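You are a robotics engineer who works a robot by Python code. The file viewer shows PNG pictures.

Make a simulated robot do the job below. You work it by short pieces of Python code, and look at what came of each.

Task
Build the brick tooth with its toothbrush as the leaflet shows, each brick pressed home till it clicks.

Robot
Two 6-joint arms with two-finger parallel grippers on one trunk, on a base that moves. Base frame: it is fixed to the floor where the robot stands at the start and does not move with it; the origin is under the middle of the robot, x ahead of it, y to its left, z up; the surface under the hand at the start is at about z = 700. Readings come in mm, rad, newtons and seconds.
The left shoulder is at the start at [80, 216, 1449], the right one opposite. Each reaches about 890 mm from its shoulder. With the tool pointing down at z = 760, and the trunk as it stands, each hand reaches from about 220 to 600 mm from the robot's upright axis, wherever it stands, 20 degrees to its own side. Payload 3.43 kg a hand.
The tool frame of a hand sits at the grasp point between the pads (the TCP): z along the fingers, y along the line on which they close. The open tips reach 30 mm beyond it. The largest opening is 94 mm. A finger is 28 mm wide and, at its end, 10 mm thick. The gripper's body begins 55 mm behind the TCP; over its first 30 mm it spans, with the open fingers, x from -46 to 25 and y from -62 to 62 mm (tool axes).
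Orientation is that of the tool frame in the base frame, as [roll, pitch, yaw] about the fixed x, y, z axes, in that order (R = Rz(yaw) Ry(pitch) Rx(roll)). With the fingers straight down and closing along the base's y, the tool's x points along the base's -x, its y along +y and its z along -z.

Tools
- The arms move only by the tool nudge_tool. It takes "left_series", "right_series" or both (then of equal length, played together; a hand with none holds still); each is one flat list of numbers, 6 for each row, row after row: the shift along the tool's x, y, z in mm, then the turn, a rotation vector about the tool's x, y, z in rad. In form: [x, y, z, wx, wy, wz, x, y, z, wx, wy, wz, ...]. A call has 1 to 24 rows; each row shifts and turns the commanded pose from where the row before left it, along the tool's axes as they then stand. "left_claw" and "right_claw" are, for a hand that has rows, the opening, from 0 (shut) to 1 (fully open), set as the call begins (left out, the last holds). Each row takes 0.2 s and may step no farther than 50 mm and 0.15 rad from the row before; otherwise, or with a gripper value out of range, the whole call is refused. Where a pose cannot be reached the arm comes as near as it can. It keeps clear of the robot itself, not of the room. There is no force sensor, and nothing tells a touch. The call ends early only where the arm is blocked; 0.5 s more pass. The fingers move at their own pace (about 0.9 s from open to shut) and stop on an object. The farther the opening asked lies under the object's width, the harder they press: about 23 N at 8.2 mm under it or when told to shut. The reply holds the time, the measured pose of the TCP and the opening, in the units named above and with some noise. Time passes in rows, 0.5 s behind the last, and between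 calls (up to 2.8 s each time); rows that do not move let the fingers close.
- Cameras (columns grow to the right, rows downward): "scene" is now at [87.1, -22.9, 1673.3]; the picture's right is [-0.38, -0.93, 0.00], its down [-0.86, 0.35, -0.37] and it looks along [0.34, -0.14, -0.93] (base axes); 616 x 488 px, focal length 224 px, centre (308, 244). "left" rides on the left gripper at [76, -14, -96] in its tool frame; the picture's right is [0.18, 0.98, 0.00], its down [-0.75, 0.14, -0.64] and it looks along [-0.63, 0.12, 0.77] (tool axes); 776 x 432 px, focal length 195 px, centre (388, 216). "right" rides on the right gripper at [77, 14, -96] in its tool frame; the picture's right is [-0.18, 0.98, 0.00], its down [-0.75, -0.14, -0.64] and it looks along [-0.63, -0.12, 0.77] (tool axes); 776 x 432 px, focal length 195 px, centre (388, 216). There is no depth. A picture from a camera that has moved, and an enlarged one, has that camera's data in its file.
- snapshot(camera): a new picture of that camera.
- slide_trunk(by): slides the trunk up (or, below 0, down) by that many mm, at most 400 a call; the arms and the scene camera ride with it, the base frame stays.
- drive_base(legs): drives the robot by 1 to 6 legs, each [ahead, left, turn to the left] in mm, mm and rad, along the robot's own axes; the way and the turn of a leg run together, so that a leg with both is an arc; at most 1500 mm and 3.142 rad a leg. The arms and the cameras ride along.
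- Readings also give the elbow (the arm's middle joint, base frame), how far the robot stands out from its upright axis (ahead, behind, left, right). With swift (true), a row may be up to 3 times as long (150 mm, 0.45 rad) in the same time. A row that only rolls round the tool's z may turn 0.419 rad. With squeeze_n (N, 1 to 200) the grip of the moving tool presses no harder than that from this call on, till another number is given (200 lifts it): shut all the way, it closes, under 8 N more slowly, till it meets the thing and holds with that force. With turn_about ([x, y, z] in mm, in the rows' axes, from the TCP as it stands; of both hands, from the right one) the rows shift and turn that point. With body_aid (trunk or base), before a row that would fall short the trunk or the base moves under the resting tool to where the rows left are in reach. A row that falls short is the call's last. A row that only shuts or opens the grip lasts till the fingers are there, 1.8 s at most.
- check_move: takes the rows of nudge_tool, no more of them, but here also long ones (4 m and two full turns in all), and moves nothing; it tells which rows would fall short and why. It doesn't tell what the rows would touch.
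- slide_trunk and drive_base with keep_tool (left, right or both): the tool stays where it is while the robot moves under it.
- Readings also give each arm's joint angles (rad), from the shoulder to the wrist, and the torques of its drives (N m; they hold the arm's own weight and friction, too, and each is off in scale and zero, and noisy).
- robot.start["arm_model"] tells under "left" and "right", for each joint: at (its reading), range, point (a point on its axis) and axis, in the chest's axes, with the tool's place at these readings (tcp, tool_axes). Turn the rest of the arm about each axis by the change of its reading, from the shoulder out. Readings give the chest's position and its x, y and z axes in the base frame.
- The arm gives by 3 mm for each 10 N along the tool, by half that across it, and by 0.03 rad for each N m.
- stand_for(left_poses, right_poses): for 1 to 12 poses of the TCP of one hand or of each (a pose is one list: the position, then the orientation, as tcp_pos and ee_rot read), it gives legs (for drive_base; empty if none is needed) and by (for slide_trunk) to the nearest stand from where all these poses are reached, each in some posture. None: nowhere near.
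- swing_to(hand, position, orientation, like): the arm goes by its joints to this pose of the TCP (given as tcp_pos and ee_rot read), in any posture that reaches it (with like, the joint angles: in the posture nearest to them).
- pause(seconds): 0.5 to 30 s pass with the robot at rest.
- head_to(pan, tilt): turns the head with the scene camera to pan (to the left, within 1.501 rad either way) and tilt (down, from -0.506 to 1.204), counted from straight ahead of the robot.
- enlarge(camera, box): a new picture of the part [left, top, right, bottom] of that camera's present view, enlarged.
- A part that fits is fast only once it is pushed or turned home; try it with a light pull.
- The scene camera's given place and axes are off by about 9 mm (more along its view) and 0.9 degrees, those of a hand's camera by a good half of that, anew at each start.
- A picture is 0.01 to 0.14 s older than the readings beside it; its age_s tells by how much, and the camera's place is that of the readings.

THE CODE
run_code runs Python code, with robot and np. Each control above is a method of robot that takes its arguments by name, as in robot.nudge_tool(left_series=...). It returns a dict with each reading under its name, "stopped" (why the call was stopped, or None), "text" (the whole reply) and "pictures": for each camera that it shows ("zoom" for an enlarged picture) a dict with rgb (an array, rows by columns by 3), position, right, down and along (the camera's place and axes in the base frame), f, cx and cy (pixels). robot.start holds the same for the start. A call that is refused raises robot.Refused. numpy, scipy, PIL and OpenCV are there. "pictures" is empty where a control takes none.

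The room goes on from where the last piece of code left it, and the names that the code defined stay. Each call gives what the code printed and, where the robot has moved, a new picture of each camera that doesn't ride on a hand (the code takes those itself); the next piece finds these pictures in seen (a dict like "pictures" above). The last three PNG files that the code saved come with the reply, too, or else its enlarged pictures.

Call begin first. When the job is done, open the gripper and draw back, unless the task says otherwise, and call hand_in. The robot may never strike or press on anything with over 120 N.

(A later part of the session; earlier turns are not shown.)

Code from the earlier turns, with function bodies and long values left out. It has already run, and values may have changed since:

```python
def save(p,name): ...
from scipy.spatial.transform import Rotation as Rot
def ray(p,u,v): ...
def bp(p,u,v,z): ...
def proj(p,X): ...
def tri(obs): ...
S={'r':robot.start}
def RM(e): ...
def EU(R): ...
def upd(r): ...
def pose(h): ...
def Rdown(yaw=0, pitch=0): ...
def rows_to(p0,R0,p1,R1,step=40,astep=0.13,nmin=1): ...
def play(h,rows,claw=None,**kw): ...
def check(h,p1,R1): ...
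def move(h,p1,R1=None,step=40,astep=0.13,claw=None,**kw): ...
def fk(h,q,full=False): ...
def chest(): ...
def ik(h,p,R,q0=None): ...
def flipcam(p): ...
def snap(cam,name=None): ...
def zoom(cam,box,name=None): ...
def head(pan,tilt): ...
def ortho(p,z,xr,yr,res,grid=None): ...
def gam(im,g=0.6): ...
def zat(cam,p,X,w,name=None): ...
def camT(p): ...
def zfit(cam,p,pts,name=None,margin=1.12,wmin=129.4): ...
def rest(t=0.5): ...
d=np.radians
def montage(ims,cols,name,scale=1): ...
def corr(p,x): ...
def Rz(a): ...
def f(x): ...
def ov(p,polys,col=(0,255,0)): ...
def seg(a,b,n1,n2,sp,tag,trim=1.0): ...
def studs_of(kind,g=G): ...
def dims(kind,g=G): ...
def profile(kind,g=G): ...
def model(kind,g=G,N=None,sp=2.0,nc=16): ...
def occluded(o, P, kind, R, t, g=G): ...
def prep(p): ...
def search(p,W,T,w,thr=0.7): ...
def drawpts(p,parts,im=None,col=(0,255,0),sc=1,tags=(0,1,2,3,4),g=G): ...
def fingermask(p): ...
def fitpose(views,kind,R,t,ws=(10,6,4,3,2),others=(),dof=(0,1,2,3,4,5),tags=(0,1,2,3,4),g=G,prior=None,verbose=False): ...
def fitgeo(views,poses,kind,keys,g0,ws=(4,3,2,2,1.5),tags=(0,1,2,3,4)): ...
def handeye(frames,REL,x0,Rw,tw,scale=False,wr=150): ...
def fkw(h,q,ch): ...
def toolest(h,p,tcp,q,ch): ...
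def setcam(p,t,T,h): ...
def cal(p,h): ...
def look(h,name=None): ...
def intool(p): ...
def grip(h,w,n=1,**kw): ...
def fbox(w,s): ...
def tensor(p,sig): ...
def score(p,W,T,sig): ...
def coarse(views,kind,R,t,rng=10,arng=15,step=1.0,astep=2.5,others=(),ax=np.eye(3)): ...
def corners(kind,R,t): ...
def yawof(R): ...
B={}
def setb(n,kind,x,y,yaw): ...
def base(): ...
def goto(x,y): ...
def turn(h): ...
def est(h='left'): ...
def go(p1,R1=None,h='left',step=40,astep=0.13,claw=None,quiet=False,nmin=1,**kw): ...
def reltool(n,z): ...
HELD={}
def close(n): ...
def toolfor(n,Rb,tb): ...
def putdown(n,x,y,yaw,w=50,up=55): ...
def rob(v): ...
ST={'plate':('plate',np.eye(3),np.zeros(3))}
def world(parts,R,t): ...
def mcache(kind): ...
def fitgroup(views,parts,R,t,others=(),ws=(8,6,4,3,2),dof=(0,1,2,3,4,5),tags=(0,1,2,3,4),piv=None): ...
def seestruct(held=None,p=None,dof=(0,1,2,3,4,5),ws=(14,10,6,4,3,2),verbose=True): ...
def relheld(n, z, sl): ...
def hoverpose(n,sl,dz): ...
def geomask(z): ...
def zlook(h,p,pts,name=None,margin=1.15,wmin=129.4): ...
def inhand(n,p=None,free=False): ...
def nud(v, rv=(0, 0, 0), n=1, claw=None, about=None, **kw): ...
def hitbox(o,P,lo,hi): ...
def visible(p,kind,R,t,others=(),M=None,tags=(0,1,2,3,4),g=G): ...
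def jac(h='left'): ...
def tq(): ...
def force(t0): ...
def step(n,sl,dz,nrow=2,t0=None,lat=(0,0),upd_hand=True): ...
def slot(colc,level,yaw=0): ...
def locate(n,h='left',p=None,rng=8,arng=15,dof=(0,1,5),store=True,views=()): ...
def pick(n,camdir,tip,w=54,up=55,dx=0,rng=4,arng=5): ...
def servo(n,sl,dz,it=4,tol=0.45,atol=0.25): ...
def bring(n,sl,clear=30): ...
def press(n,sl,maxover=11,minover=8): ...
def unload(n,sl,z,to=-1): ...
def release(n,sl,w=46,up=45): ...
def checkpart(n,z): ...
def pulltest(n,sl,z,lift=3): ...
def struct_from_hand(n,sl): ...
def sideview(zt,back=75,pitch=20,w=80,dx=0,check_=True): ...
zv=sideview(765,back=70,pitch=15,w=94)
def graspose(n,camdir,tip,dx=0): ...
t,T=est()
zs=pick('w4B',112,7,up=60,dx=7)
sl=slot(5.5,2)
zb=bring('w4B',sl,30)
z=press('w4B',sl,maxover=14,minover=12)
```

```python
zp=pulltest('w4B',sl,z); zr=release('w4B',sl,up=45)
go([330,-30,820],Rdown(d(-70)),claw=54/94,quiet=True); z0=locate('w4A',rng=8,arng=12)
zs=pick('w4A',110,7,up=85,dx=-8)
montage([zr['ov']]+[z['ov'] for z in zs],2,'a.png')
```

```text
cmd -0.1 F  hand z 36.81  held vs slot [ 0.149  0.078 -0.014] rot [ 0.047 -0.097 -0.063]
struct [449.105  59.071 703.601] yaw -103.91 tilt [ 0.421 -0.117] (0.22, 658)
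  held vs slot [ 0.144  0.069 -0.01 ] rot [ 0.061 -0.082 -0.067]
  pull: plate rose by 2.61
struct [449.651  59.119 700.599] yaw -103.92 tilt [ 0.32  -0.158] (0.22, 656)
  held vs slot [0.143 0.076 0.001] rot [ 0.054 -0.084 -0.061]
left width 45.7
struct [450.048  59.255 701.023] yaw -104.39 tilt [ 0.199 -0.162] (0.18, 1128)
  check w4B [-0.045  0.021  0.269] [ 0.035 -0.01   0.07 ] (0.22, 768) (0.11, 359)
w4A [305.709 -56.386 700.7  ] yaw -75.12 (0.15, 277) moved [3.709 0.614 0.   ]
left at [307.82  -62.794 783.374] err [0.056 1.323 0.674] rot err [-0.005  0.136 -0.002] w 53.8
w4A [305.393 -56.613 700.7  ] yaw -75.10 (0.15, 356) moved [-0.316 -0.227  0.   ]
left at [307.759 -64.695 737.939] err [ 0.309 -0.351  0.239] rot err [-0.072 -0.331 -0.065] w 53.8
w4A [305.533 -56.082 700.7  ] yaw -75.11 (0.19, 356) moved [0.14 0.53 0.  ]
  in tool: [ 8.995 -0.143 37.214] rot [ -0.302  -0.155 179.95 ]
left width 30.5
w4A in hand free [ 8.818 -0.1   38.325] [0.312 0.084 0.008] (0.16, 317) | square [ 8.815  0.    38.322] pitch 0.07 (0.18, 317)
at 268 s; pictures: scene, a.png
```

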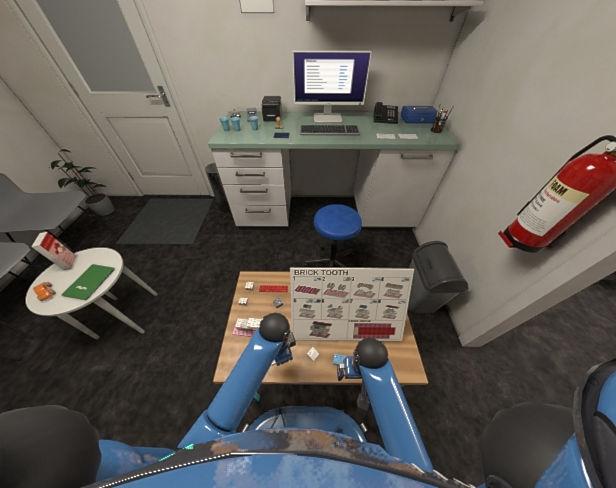

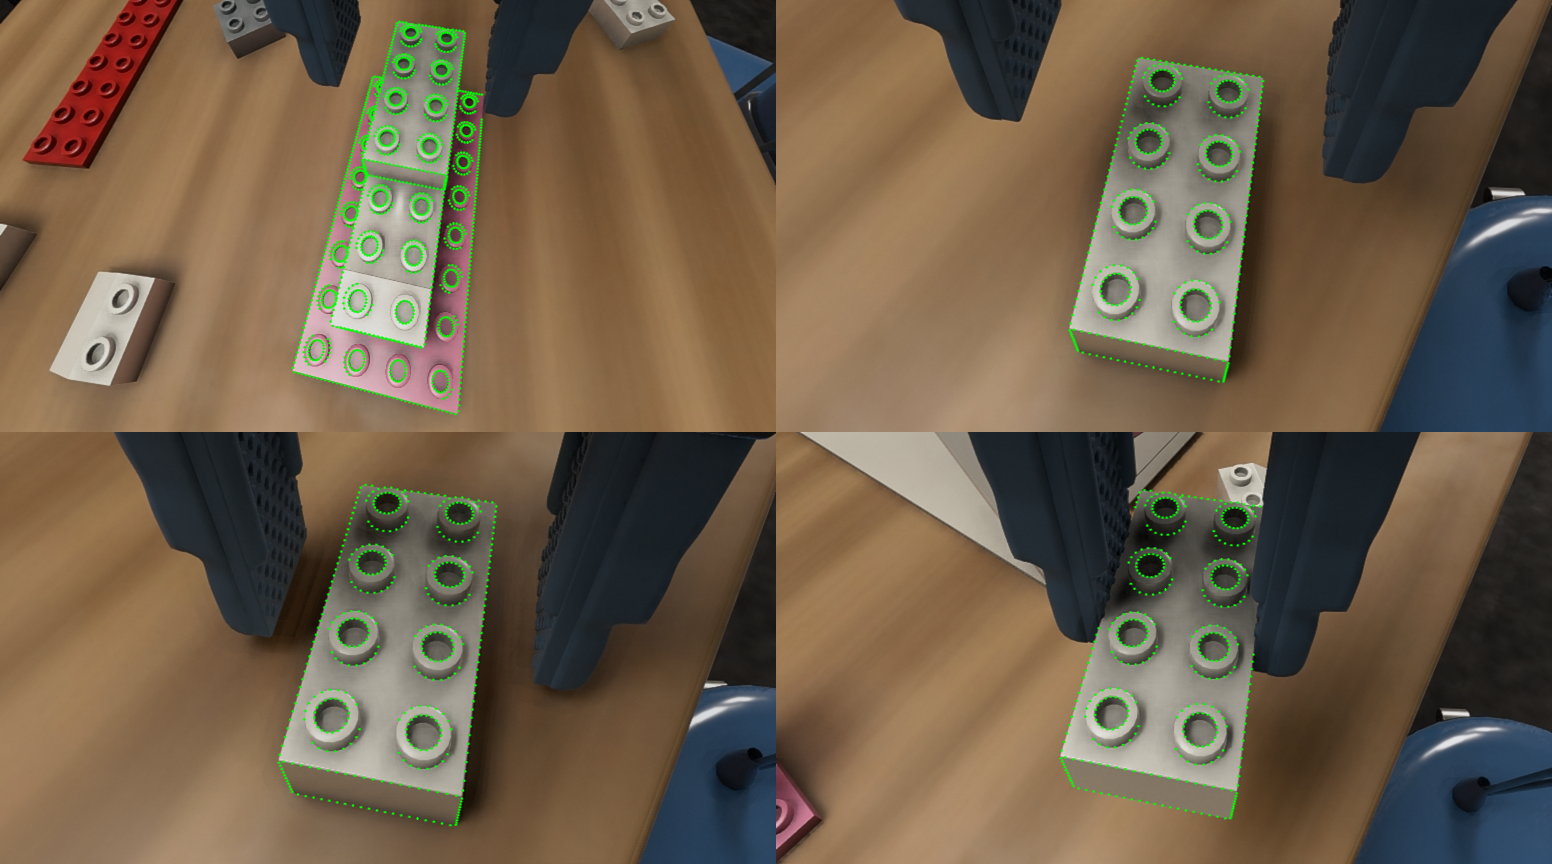

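```python
def servo(n,sl,dz,it=4,tol=0.42,atol=0.33,xo=0,g0=1):
    for i in range(it+1):
        z=seestruct(n,ws=(12,8,5,3,2),verbose=False); e,rv=relheld(n,z,sl); S['T']=z['tool']; e=e-[xo,0,dz]
        if (abs(e[:2]).max()<tol and abs(e[2])<1.2 and abs(np.degrees(rv[2]))<atol and abs(np.degrees(rv[:2])).max()<0.45) or i==it: break
        R=z['st'][0]; g=g0 if i==0 else 0.7; nud(-R@e*[g,g,1],-R@rv*[g,g,1],about=HELD[n][1],n=max(1,int(np.linalg.norm(e)/6)))
    S['cmd']=e[2]+dz; return z
def bring(n,sl,clear=36,side=0):
    s2=(sl[0],sl[1]+[3*side,0,0]); P,R=hoverpose(n,s2,clear); t,T=est()
    if t[2]<P[2]: go([t[0],t[1],P[2]],quiet=True); t,T=est()
    go([P[0],P[1],t[2]],R,quiet=True)
    if t[2]>P[2]+3: go(P,R,quiet=True)
    zh=inhand(n); z0=seestruct(n); P,R=hoverpose(n,s2,12); go(P,R,step=10,quiet=True)
    if side: z=servo(n,sl,7.5,it=1,xo=1.2*side)
    z=servo(n,sl,7.5,xo=0.25*side,g0=0.7 if side else 1); return [zh,z0,z]
sl=slot(1.5,2); zb=bring('w4A',sl,36,side=-1)
montage([z['ov'] for z in zb[1:]],2,'a.png')
```

```text
w4A in hand free [ 8.794 -0.182 38.33 ] [ 0.467  0.102 -0.009] (0.14, 322) | square [ 8.757  0.    38.394] pitch 0.07 (0.22, 322)
struct [450.75   59.705 700.998] yaw -104.34 tilt [ 0.252 -0.09 ] (0.14, 468)
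  held vs slot [-3.262 -0.974 11.767] rot [ 0.298 -0.108 -0.119]
  held vs slot [-1.813  1.258  8.133] rot [-0.154 -0.031 -0.086]
  held vs slot [-1.796  1.26   8.093] rot [-0.157 -0.032 -0.093]
  held vs slot [-0.816 -0.404  7.543] rot [-0.128 -0.033 -0.088]
  held vs slot [-0.183  0.403  6.922] rot [-0.113 -0.087 -0.076]
at 273 s; pictures: scene, a.png
```

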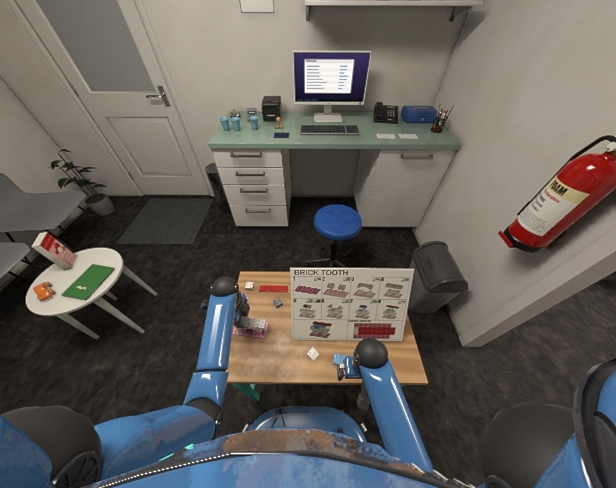

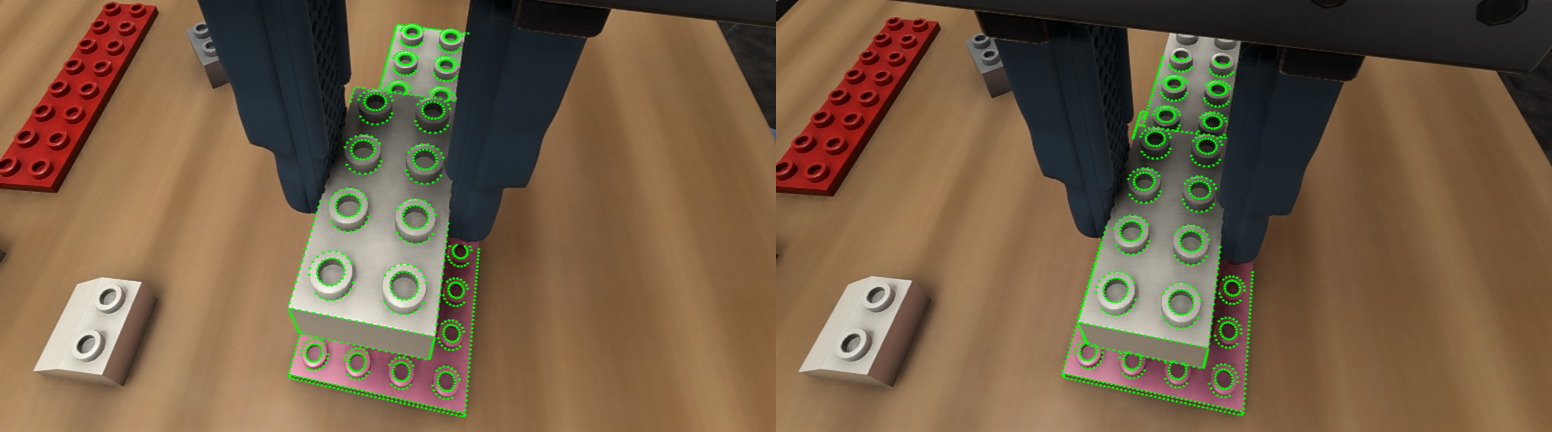

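```python
z=press('w4A',sl,maxover=14,minover=12); save(z,'a.png')
```

```text
cmd 3.0 F [ 2. -1. -3.] hand z 38.36  held vs slot [-0.204 -0.225  3.741] rot [ 0.317 -0.034 -0.108]
cmd 0.0 F [  5.  -1. -12.] hand z 38.40  held vs slot [0.234 0.179 3.009] rot [0.349 0.01  0.001]
cmd -2.0 F [  4.  -1. -12.] hand z 38.38  held vs slot [0.22  0.193 2.847] rot [ 0.345  0.08  -0.   ]
cmd -4.0 F [  5.  -2. -18.] hand z 38.41  held vs slot [0.24  0.19  2.557] rot [ 0.347  0.068 -0.005]
cmd -6.0 F [  4.  -2. -17.] hand z 38.39  held vs slot [0.207 0.206 1.396] rot [0.387 0.131 0.013]
cmd -8.0 F [  6.  -2. -20.] hand z 38.40  held vs slot [ 0.197  0.207 -0.158] rot [ 0.349  0.055 -0.002]
cmd -10.0 F [  6.  -3. -24.] hand z 38.37  held vs slot [ 0.171  0.212 -0.209] rot [ 0.336 -0.033  0.008]
cmd -12.0 F [  7.  -4. -29.] hand z 38.38  held vs slot [ 0.204  0.237 -0.208] rot [ 0.382 -0.026  0.027]
at 279 s; pictures: scene, a.png
```

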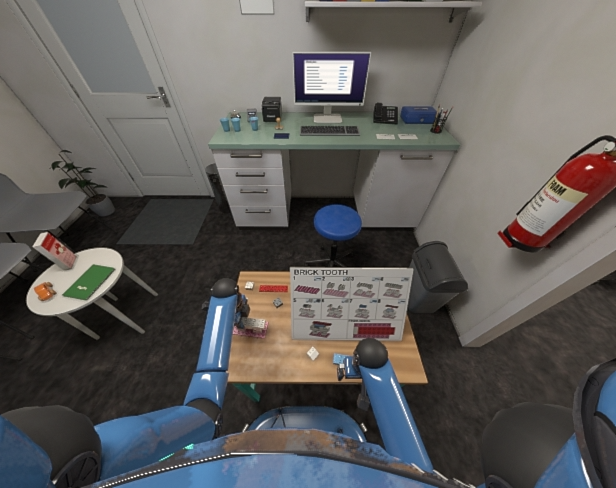

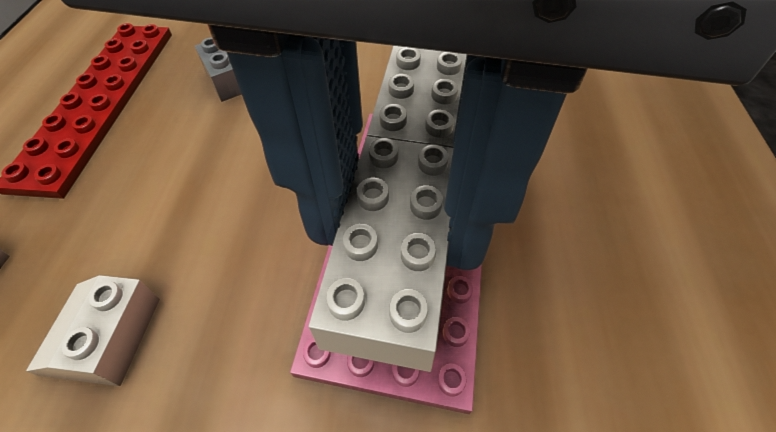

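```python
zp=pulltest('w4A',sl,z); zr=release('w4A',sl,up=50)
P=rob([230,-400,860]); print(check('right',P,Rdown(base()[2]))); move('right',P,Rdown(base()[2]))
t,T=est(); go([560,90,850],claw=50/94,quiet=True)
print(ik('left',graspose('wB',77,7)[0]+[0,0,55],graspose('wB',77,7)[1]))
upd(robot.slide_trunk(by=-55)); print(pose('left')[0],chest()[0])
zs=pick('wB',77,7,w=50,up=90)
montage([zr['ov']]+[z['ov'] for z in zs],2,'a.png')
```

```text
cmd -0.2 F  hand z 38.30  held vs slot [ 0.152  0.203 -0.125] rot [ 0.368 -0.01   0.019]
struct [448.903  59.944 704.468] yaw -104.54 tilt [ 0.347 -0.16 ] (0.15, 415)
  held vs slot [ 0.129  0.208 -0.101] rot [ 0.376 -0.001  0.021]
  pull: plate rose by 3.48
struct [449.705  60.748 700.818] yaw -104.50 tilt [ 0.263 -0.236] (0.14, 417)
  held vs slot [ 0.13   0.211 -0.111] rot [ 0.371 -0.018  0.023]
left width 45.6
struct [449.997  60.482 700.969] yaw -104.59 tilt [ 0.236 -0.278] (0.13, 1199)
  check w4A [ 0.055 -0.    -0.145] [-0.126  0.072  0.013] (0.12, 837) (0.11, 361)
right hand would fall short: row 2, 3 (row 2: the arm would meet the robot's body; short by 52.0 mm and 0.0 rad; no clear posture reaches the last pose from here; it does with the base 71.0 mm ahead and 71.0 to the left; it does with the tool turned by [-0.314, 0.419, 0.0] rad about the base axes; with body_aid the robot looks for a place from which the rows are in reach)
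right at [ 189.6 -394.3  825.6] err [ 38.342 122.687 -34.4  ] rot err [ 0.197 -0.083  0.195] w 94.0
(array([ 0.046,  0.652,  0.   ,  0.796,  0.   , -1.448, -1.716]), np.float64(2.9919856811040996e-13))
[558.9  89.2 796.7] [ -24.5  -91.6 1282.5]
left at [638.11   68.432 783.145] err [-1.269 -0.724  0.445] rot err [-0.016 -0.328  0.145] w 49.3
wB [639.935  68.799 700.7  ] yaw -13.01 (0.21, 212) moved [ 0.556 -0.356  0.   ]
left at [640.205  68.964 737.347] err [ 0.27   0.165 -0.353] rot err [ 0.066  0.163 -0.206] w 49.3
wB [640.336  70.122 700.7  ] yaw -12.99 (0.3, 207) moved [0.401 1.323 0.   ]
  in tool: [ 1.14  -0.026 36.648] rot [-0.028  0.174 89.77 ]
left width 30.7
wB in hand free [ 0.646 -0.117 37.447] [ 0.143 -0.183  0.309] (0.27, 177) | square [ 0.579  0.    37.606] pitch -0.11 (0.34, 176)
at 293 s; pictures: scene, a.png
```

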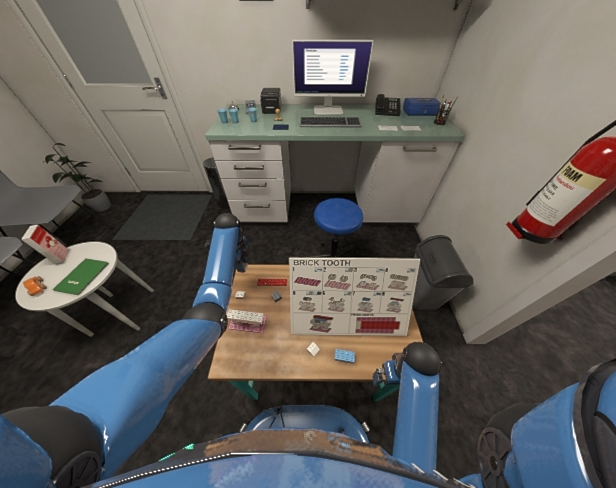

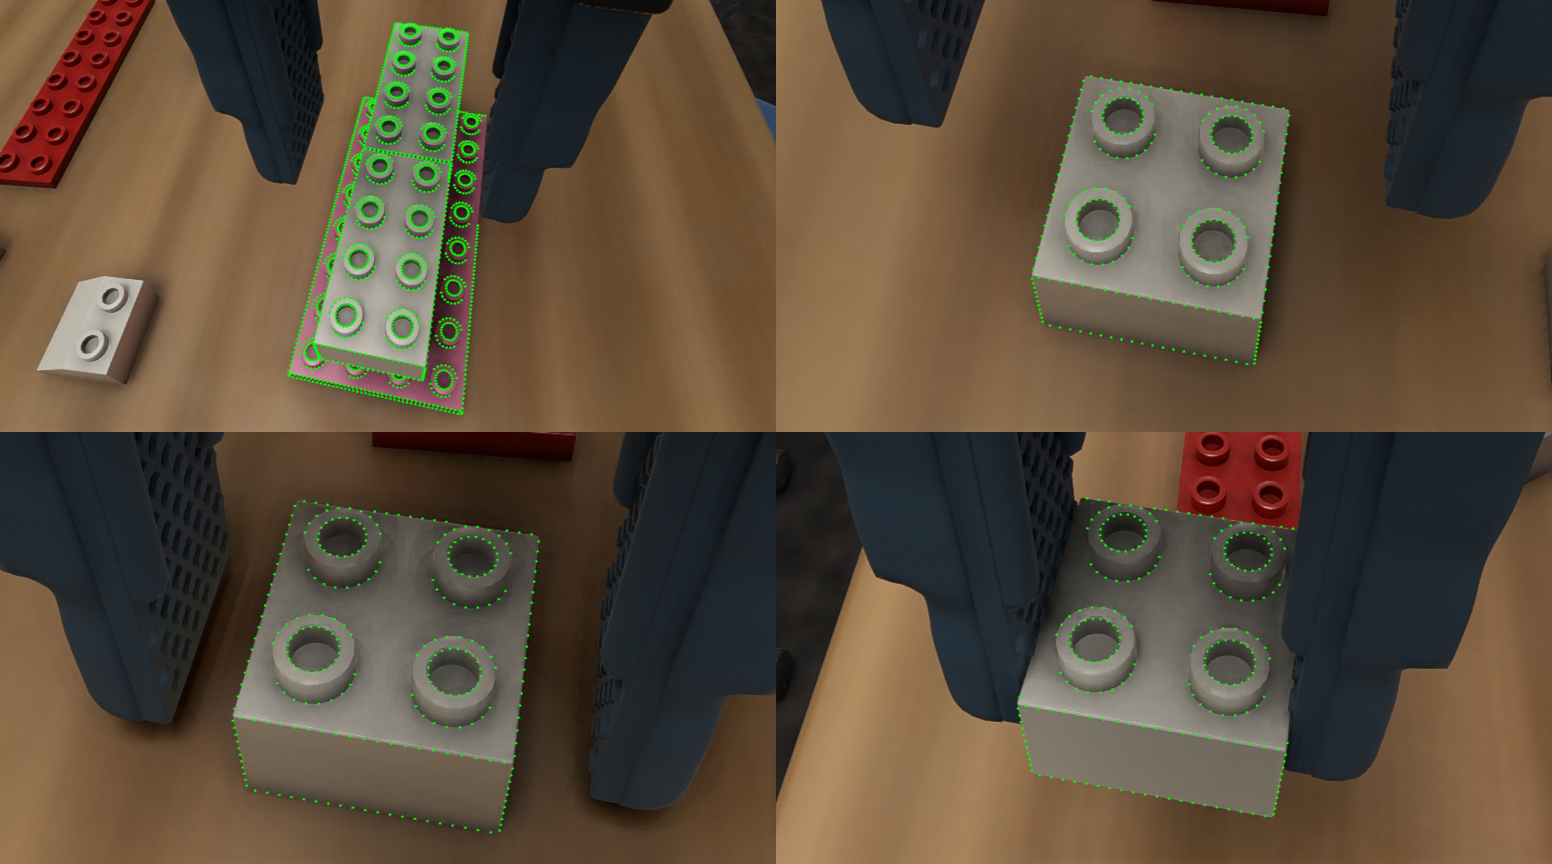

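```python
go([600,70,825],quiet=True); upd(robot.slide_trunk(by=70)); print(pose('left')[0],pose('right')[0],chest()[0])
sl=slot(4.5,3); P,R=hoverpose('wB',sl,36); print(P,ik('left',P,R)); go([540,55,860],quiet=True)
zb=bring('wB',sl,36)
montage([z['ov'] for z in zb[1:]],2,'a.png')
```

```text
[599.8  69.4 894. ] [ 190.8 -393.6  841.1] [ -23.9  -90.9 1353.3]
[445.802  44.367 838.446] (array([-0.061,  0.047,  0.   ,  1.797, -0.002, -1.844, -1.638]), np.float64(1.5942551881440207e-13))
wB in hand free [ 0.642 -0.086 37.48 ] [ 0.064 -0.129  0.263] (0.26, 176) | square [ 0.588  0.    37.631] pitch -0.05 (0.29, 174)
struct [450.238  60.344 700.447] yaw -104.57 tilt [ 0.287 -0.253] (0.18, 744)
  held vs slot [ 0.435 -0.143 12.624] rot [ 0.332 -0.013  0.096]
  held vs slot [ 0.271 -0.044  7.63 ] rot [ 0.309 -0.015 -0.418]
  held vs slot [ 0.323 -0.382  7.05 ] rot [-0.222 -0.091  0.102]
at 300 s; pictures: scene, a.png
```

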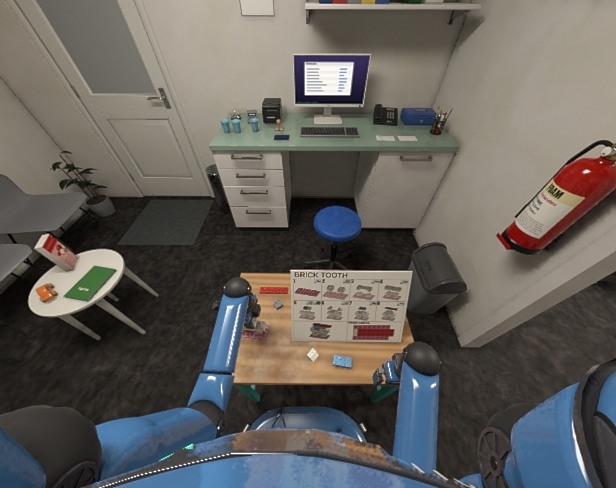

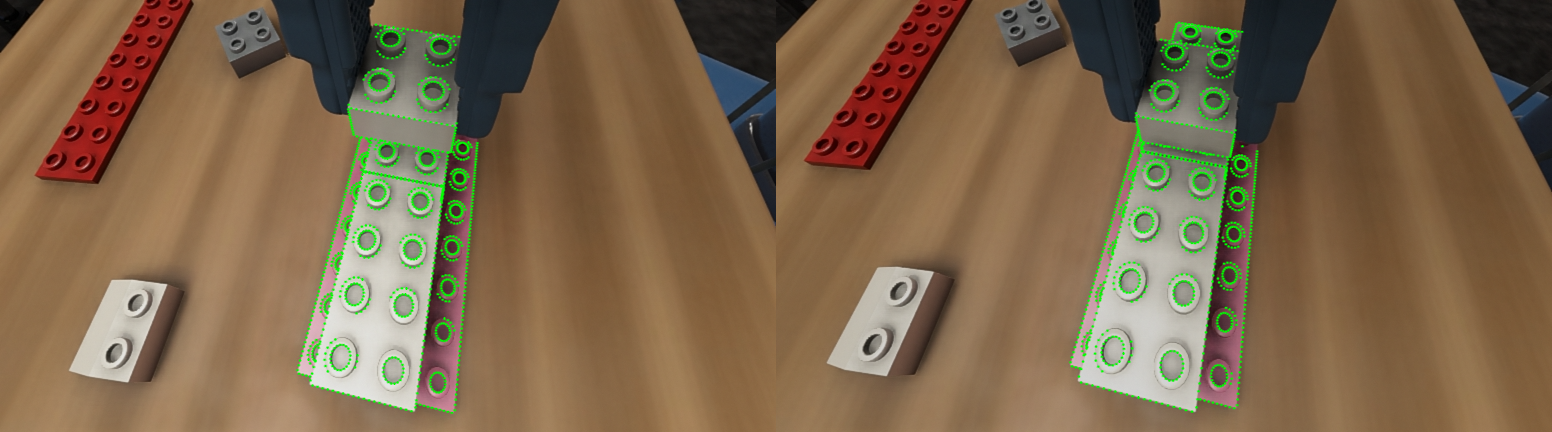

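```python
z=press('wB',sl,maxover=12,minover=10); save(z,'a.png')
```

```text
cmd 3.0 F [ 2. -1. -2.] hand z 37.68  held vs slot [ 0.104 -0.023  3.518] rot [-0.164 -0.091  0.103]
cmd 0.0 F [ 2. -2. -7.] hand z 37.70  held vs slot [ 0.128 -0.023  3.1  ] rot [-0.105 -0.046  0.171]
cmd -2.0 F [  3.  -1. -10.] hand z 37.70  held vs slot [0.137 0.011 2.732] rot [-0.069 -0.03   0.17 ]
cmd -4.0 F [  3.  -2. -12.] hand z 37.75  held vs slot [ 0.211 -0.002  0.171] rot [-0.114 -0.147  0.159]
cmd -6.0 F [  4.   2. -14.] hand z 37.50  held vs slot [-0.197  0.004  0.05 ] rot [-0.078  0.263  0.14 ]
cmd -8.0 F [  5.   0. -20.] hand z 37.52  held vs slot [-0.18   0.006  0.019] rot [-0.08   0.278  0.139]
cmd -10.0 F [  6.   0. -25.] hand z 37.54  held vs slot [-0.189  0.009  0.017] rot [-0.072  0.276  0.134]
at 305 s; pictures: scene, a.png
```

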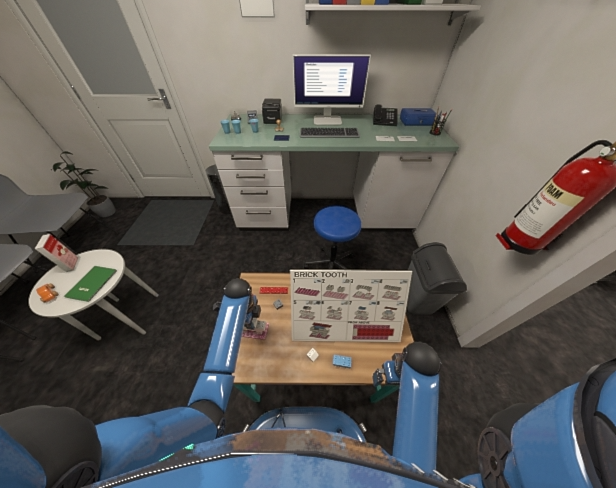

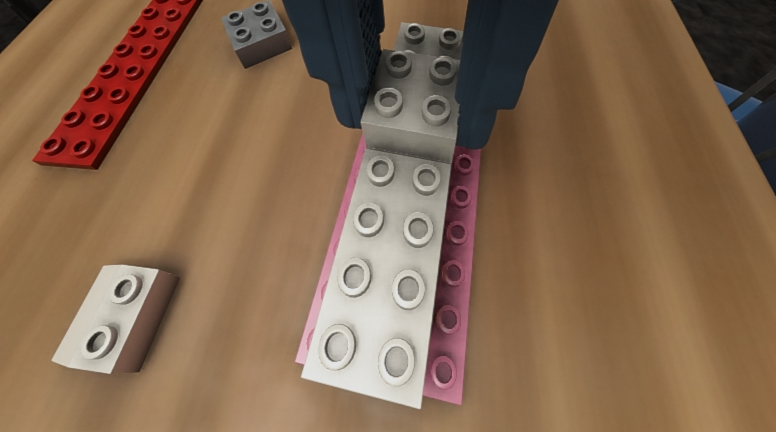

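```python
z=step('wB',sl,2); zp=pulltest('wB',sl,z); zr=release('wB',sl,up=45)
def picklean(n,camdir,tip,lean,w=50,dx=0,hov=40,rng=4,arng=5):
    def gp():
        P,R=graspose(n,camdir,tip,dx); R=R@Rot.from_euler('y',-d(lean)).as_matrix(); return P-[0,0,30]-30*R[:,2],R
    P,R=gp(); go(P-hov*R[:,2],R,claw=w/94); z1=locate(n,rng=rng,arng=arng)
    if z1['e'][0]>0.55: save(z1,'a.png'); raise Exception('poor fit')
    P,R=gp(); go(P-18*R[:,2],R,step=20,quiet=True); go(P,R,step=10); z2=locate(n,rng=2,arng=2.5); reltool(n,z2)
    t,T=z2['tool']; e=T.T@(B[n][2]-t)
    if abs(e[1])>3 or z2['e'][0]>0.7: save(z2,'a.png'); raise Exception('off centre')
    close(n); t,T=est(); go(t-25*T[:,2],step=12,quiet=True); z3=inhand(n); return [z1,z2,z3]
Rg=Rdown(d(-62),d(10)); go([550,30,850],Rg,claw=50/94,quiet=True); go([550,0,790],Rg,quiet=True)
print(ik('left',[540,-48,737],Rg))
zs=picklean('gray',118,7,10)
montage([zr['ov']]+[z['ov'] for z in zs],2,'a.png'); zoom('scene',[225,250,345,345],'b.png');
```

```text
cmd -12.0 F  hand z 37.43  held vs slot [-0.238  0.044  0.06 ] rot [-0.001  0.277  0.12 ]
cmd 0.1 F  hand z 37.41  held vs slot [-0.247  0.003  0.145] rot [-0.005  0.329  0.116]
struct [449.914  60.828 704.565] yaw -104.63 tilt [ 0.412 -0.282] (0.18, 705)
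  held vs slot [-0.232  0.023  0.121] rot [0.005 0.307 0.124]
  pull: plate rose by 3.35
struct [449.773  59.924 701.786] yaw -104.57 tilt [ 0.34  -0.257] (0.17, 705)
  held vs slot [-0.232  0.025  0.125] rot [-0.003  0.306  0.125]
left width 45.5
struct [449.314  60.166 701.453] yaw -104.63 tilt [ 0.243 -0.201] (0.16, 1080)
  check wB [-0.794 -0.222  0.738] [-0.401  1.099 -0.048] (0.16, 866) (0.16, 212)
(array([-0.159,  0.33 ,  0.   ,  1.089,  0.129, -1.299, -0.824]), np.float64(4.4253358499227796e-13))
left at [536.291 -41.211 776.647] err [ 0.682 -0.146  0.011] rot err [ 0.129  0.176 -0.21 ] w 49.6
gray [540.739 -51.943 700.7  ] yaw 27.92 (0.24, 202) moved [-0.553 -0.133  0.   ]
left at [537.775 -47.84  737.644] err [-0.524 -0.5    0.4  ] rot err [-0.454 -0.099 -0.294] w 49.6
gray [541.374 -52.636 700.7  ] yaw 27.85 (0.39, 194) moved [ 0.635 -0.693  0.   ]
  in tool: [ 0.88   1.044 37.403] rot [10.447  0.163 89.8  ]
left width 30.8
gray in hand free [ 1.491 -0.076 37.179] [-0.079 10.579  0.101] (0.24, 153) | square [ 1.341  0.    37.441] pitch 10.58 (0.45, 148)
at 318 s; pictures: scene, a.png, b.png
```

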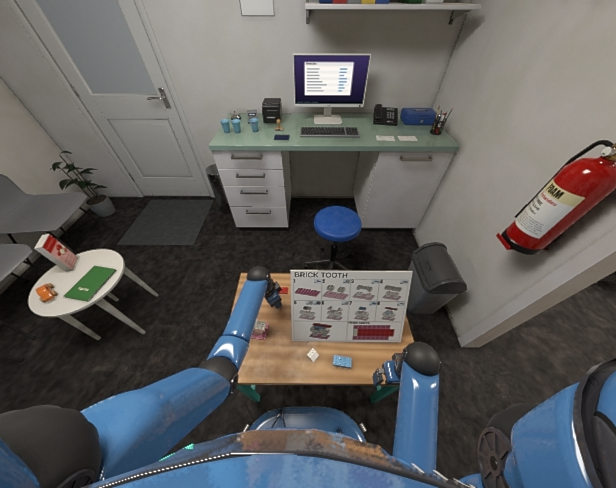

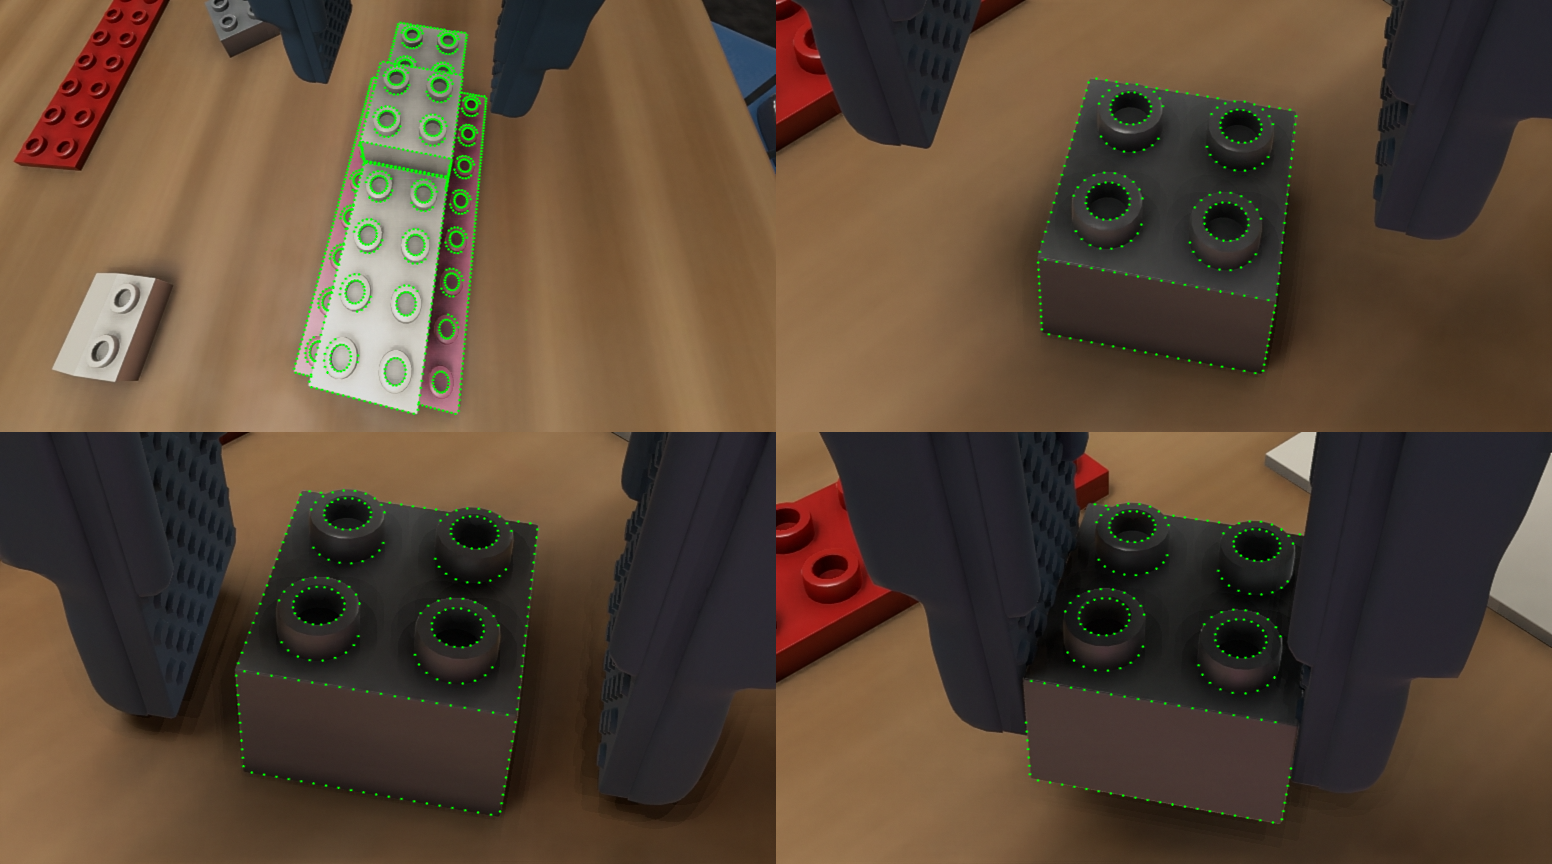

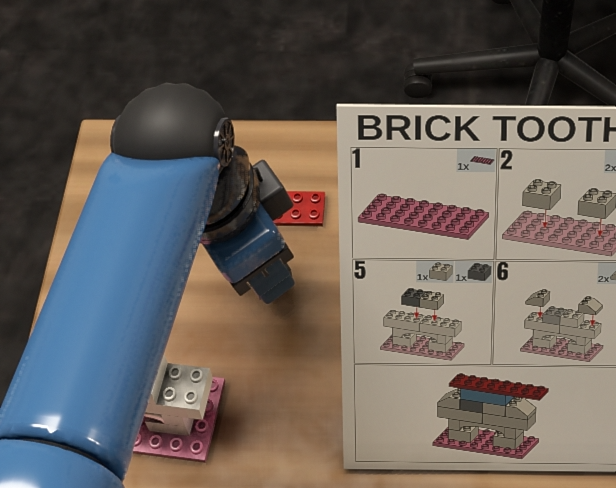

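```python
go([550,-5,800],quiet=True); go([545,20,850],quiet=True)
sl=slot(2.5,3); zb=bring('gray',sl,36,side=-1)
montage([z['ov'] for z in zb]+[zb[-1]['rgb']],2,'a.png')
```

```text
gray in hand free [ 1.493 -0.098 37.218] [ 0.127 10.556  0.102] (0.35, 154) | square [ 1.406  0.    37.355] pitch 10.54 (0.39, 149)
struct [449.728  60.103 701.578] yaw -104.63 tilt [ 0.197 -0.237] (0.12, 808)
  held vs slot [-3.535 -0.367 11.826] rot [0.11  0.198 0.149]
  held vs slot [-1.721  0.221  7.637] rot [ 0.175 -0.16  -0.214]
  held vs slot [-1.736  0.2    7.659] rot [ 0.16  -0.158 -0.222]
  held vs slot [-0.622  0.317  8.352] rot [ 0.143 -0.102 -0.209]
at 324 s; pictures: scene, a.png
```

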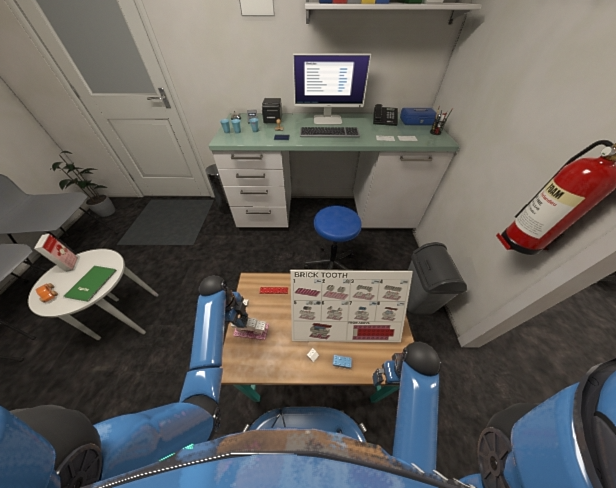

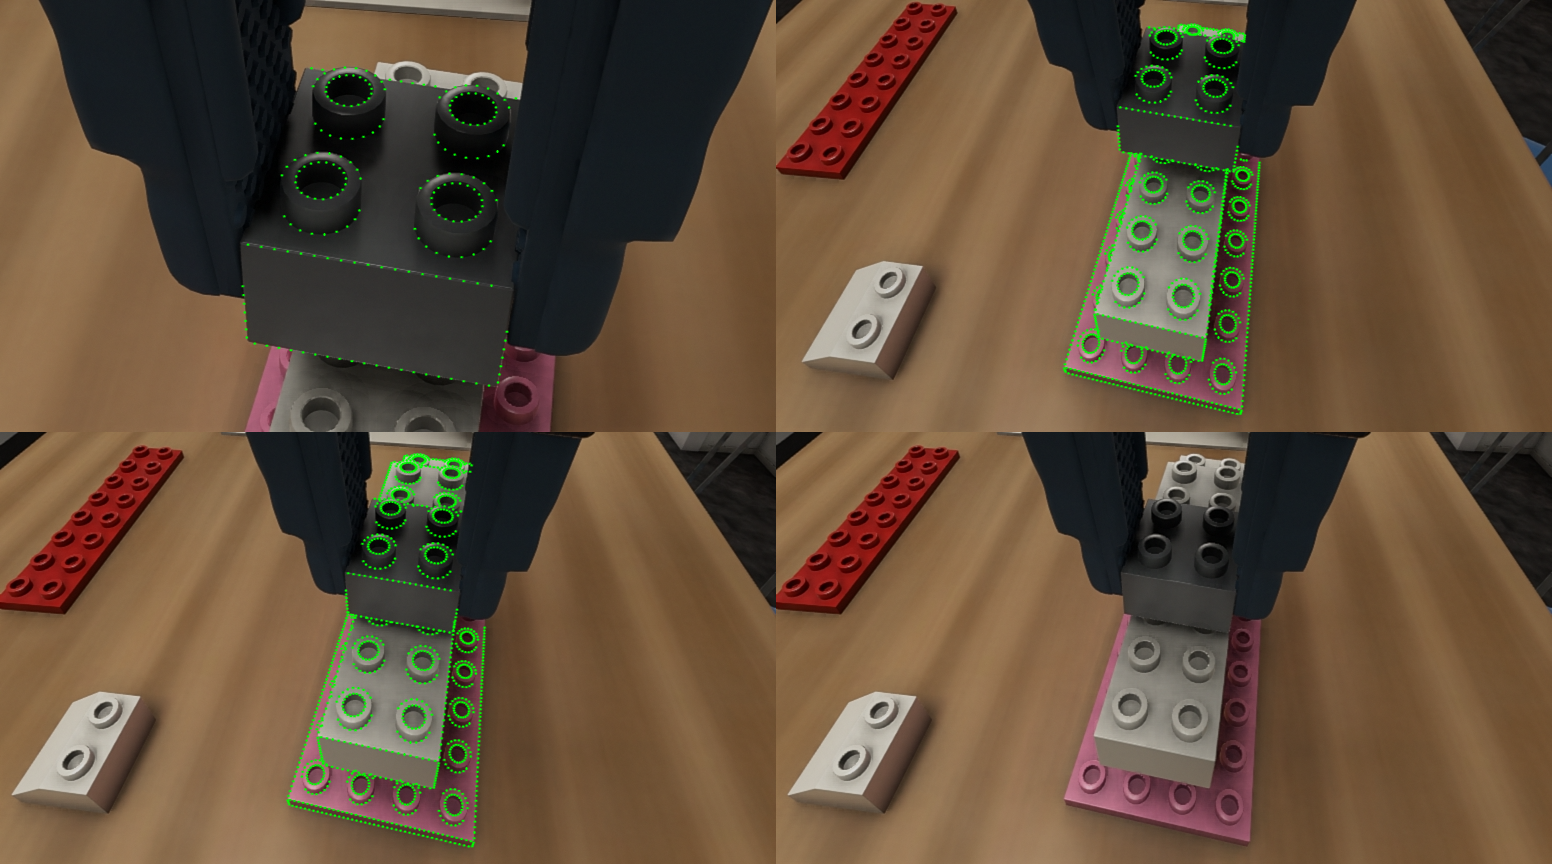

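```python
z=servo('gray',sl,7,xo=-0.1,tol=0.4,g0=0.8)
z=press('gray',sl,maxover=12,minover=10); save(z,'a.png')
```

```text
held vs slot [-0.604  0.312  8.313] rot [ 0.139 -0.094 -0.21 ]
  held vs slot [0.395 0.441 6.873] rot [-0.406 -0.154  0.28 ]
  held vs slot [ 0.389 -0.209  6.812] rot [ 0.169 -0.084  0.272]
  held vs slot [ 0.272 -0.169  6.474] rot [ 0.073  0.437 -0.234]
cmd 3.0 F [ 1.  0. -3.] hand z 37.35  held vs slot [0.094 0.055 3.509] rot [ 0.069  0.359 -0.032]
cmd 0.0 F [ 0. -1. -6.] hand z 37.35  held vs slot [0.087 0.084 3.036] rot [0.122 0.388 0.006]
cmd -2.0 F [  1.  -1. -10.] hand z 37.36  held vs slot [0.1   0.088 2.725] rot [0.157 0.364 0.01 ]
cmd -4.0 F [  2.  -1. -12.] hand z 37.56  held vs slot [0.337 0.103 0.375] rot [0.153 0.167 0.013]
cmd -6.0 F [  4.  -2. -15.] hand z 37.50  held vs slot [ 0.312  0.081 -0.147] rot [ 0.139  0.102 -0.002]
cmd -8.0 F [  3.  -1. -19.] hand z 37.61  held vs slot [ 0.348  0.096 -0.316] rot [0.095 0.077 0.002]
cmd -10.0 F [  4.  -2. -24.] hand z 37.58  held vs slot [ 0.338  0.089 -0.336] rot [ 0.085  0.048 -0.025]
at 331 s; pictures: scene, a.png
```

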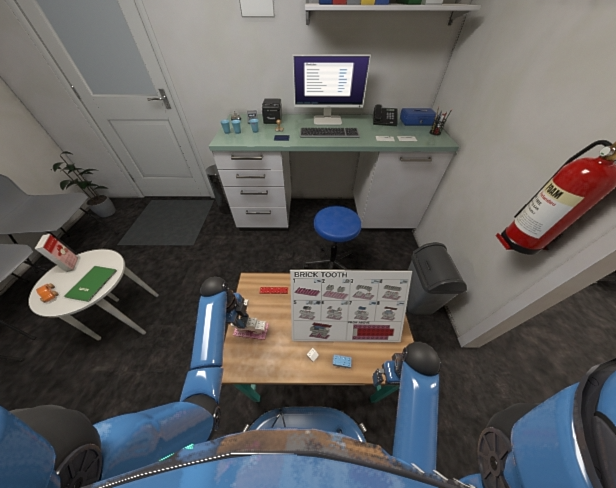

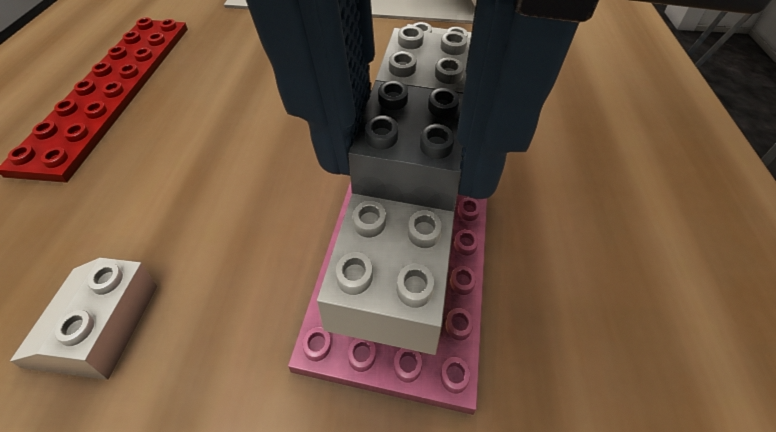

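```python
z=step('gray',sl,2); zp=pulltest('gray',sl,z); zr=release('gray',sl,up=45)
t,T=est(); go([380,70,t[2]],quiet=True)
zv=sideview(795,back=85,pitch=20,w=94,check_=False)
montage([zv['ov'],zv['rgb']],1,'a.png',1.5)
```

```text
cmd -12.0 F  hand z 37.50  held vs slot [ 0.339  0.131 -0.347] rot [ 0.169  0.031 -0.051]
cmd -0.3 F  hand z 37.40  held vs slot [ 0.277  0.108 -0.202] rot [ 0.182 -0.032 -0.054]
struct [448.98   61.605 704.08 ] yaw -104.82 tilt [ 0.3   -0.491] (0.14, 754)
  held vs slot [ 0.283  0.092 -0.235] rot [ 0.179 -0.034 -0.078]
  pull: plate rose by 3.16
struct [448.544  60.565 700.845] yaw -104.87 tilt [ 0.21 -0.24] (0.14, 755)
  held vs slot [ 0.276  0.086 -0.222] rot [ 0.105  0.038 -0.058]
left width 45.5
struct [448.784  60.367 700.851] yaw -104.84 tilt [ 0.187 -0.293] (0.15, 1181)
  check gray [ 0.239 -0.169 -0.059] [-0.453 -0.326 -0.17 ] (0.13, 972) (0.18, 209)
struct [448.832  60.22  700.185] yaw -104.75 tilt [ 0.349 -0.177] (0.4, 1476)
at 341 s; pictures: scene, a.png
```

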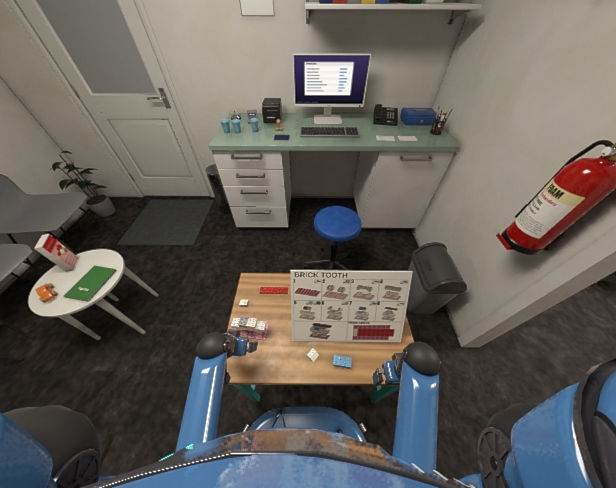

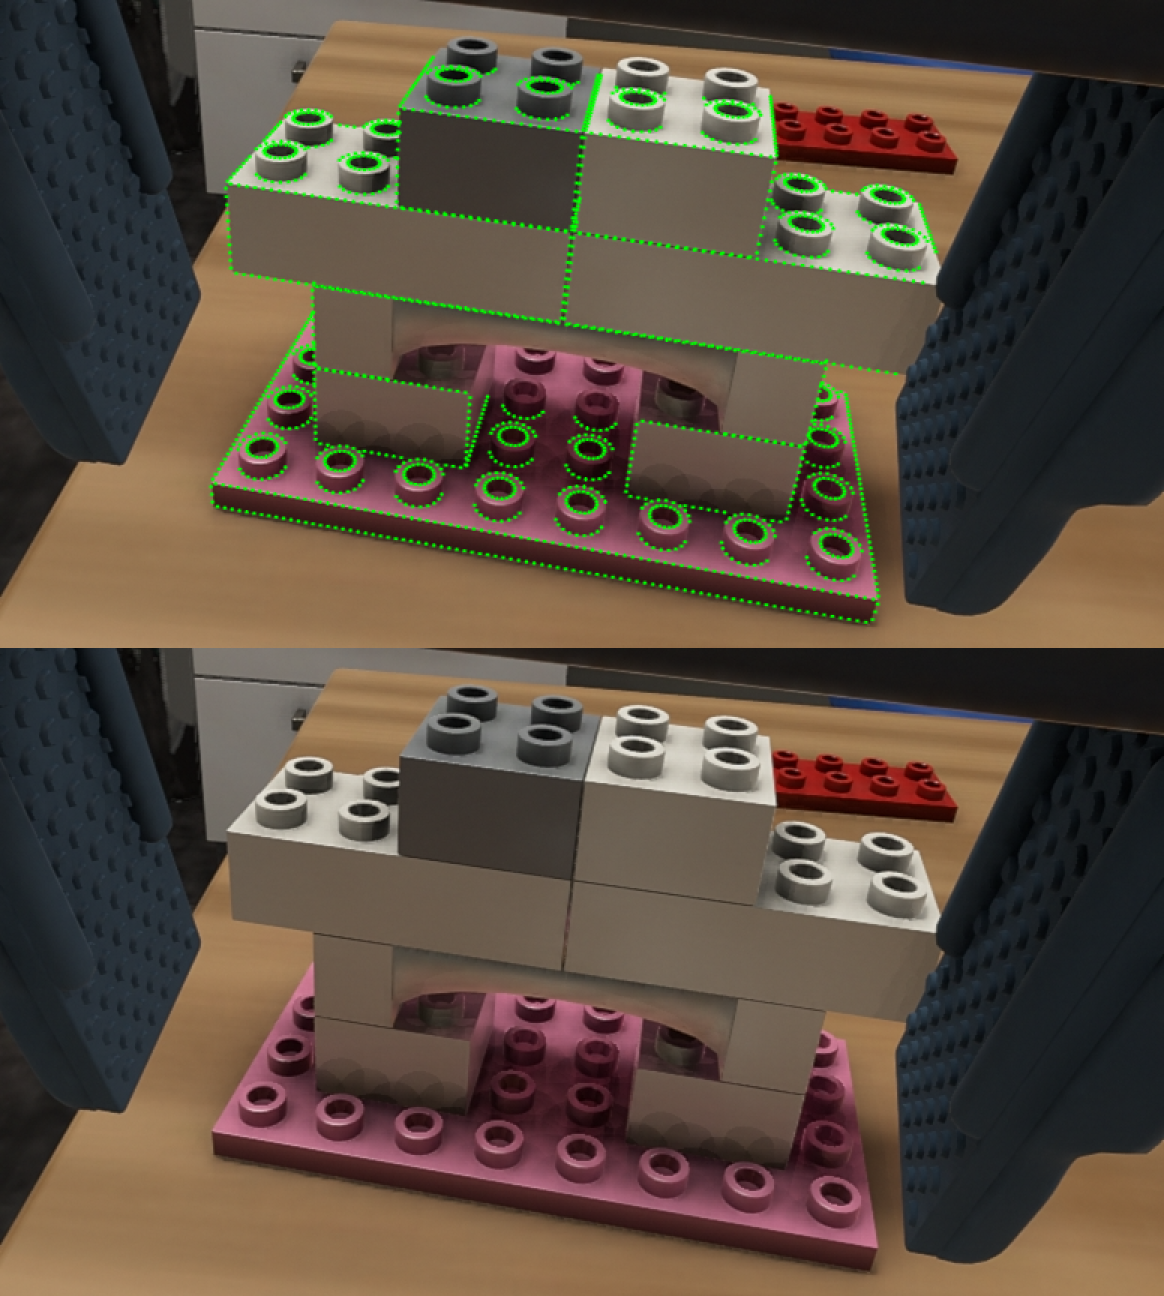

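```python
t,T=est(); go([t[0]-5,t[1],865],quiet=True); go([565,100,865],Rdown(d(-10)),claw=50/94,quiet=True)
zs=pick('sA',170,4.5,w=50,up=110,dx=0)
sl=slot(6.5,3,0); zb=bring('sA',sl,36,side=1)
montage([z['ov'] for z in [zs[1]]+zb],2,'a.png')
```

```text
left at [568.621  94.052 779.909] err [-1.086 -0.205 -0.291] rot err [-0.14  -0.053  0.133] w 50.0
sA [569.569  93.535 700.7  ] yaw -10.10 (0.24, 163) moved [-0.139 -0.722  0.   ]
left at [570.027  94.126 736.043] err [0.459 0.591 0.843] rot err [-0.073  0.117  0.202] w 50.0
sA [570.095  93.844 700.7  ] yaw -10.14 (0.51, 164) moved [0.526 0.309 0.   ]
  in tool: [-0.178 -0.208 35.343] rot [   0.093    0.102 -179.765]
left width 30.6
sA in hand free [-0.183 -0.109 34.291] [ 0.123 -0.224 -0.189] (0.24, 132) | square [-0.562  0.    34.353] pitch -0.99 (0.45, 131)
sA in hand free [-0.268 -0.073 33.947] [ 0.012 -1.019 -0.233] (0.22, 134) | square [-0.538  0.    34.352] pitch -1.12 (0.38, 135)
struct [449.496  59.93  700.507] yaw -104.92 tilt [ 0.334 -0.185] (0.21, 758)
  held vs slot [ 3.046 -0.079 11.985] rot [ 0.43  -0.092  0.003]
  held vs slot [ 2.122 -0.451  7.448] rot [-0.069 -0.212 -0.029]
  held vs slot [ 2.098 -0.482  7.376] rot [-0.086 -0.183 -0.051]
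  held vs slot [0.865 0.624 7.305] rot [-0.017 -0.174 -0.041]
  held vs slot [-0.016 -0.356  8.128] rot [-0.038 -0.222 -0.036]
at 357 s; pictures: scene, a.png
```

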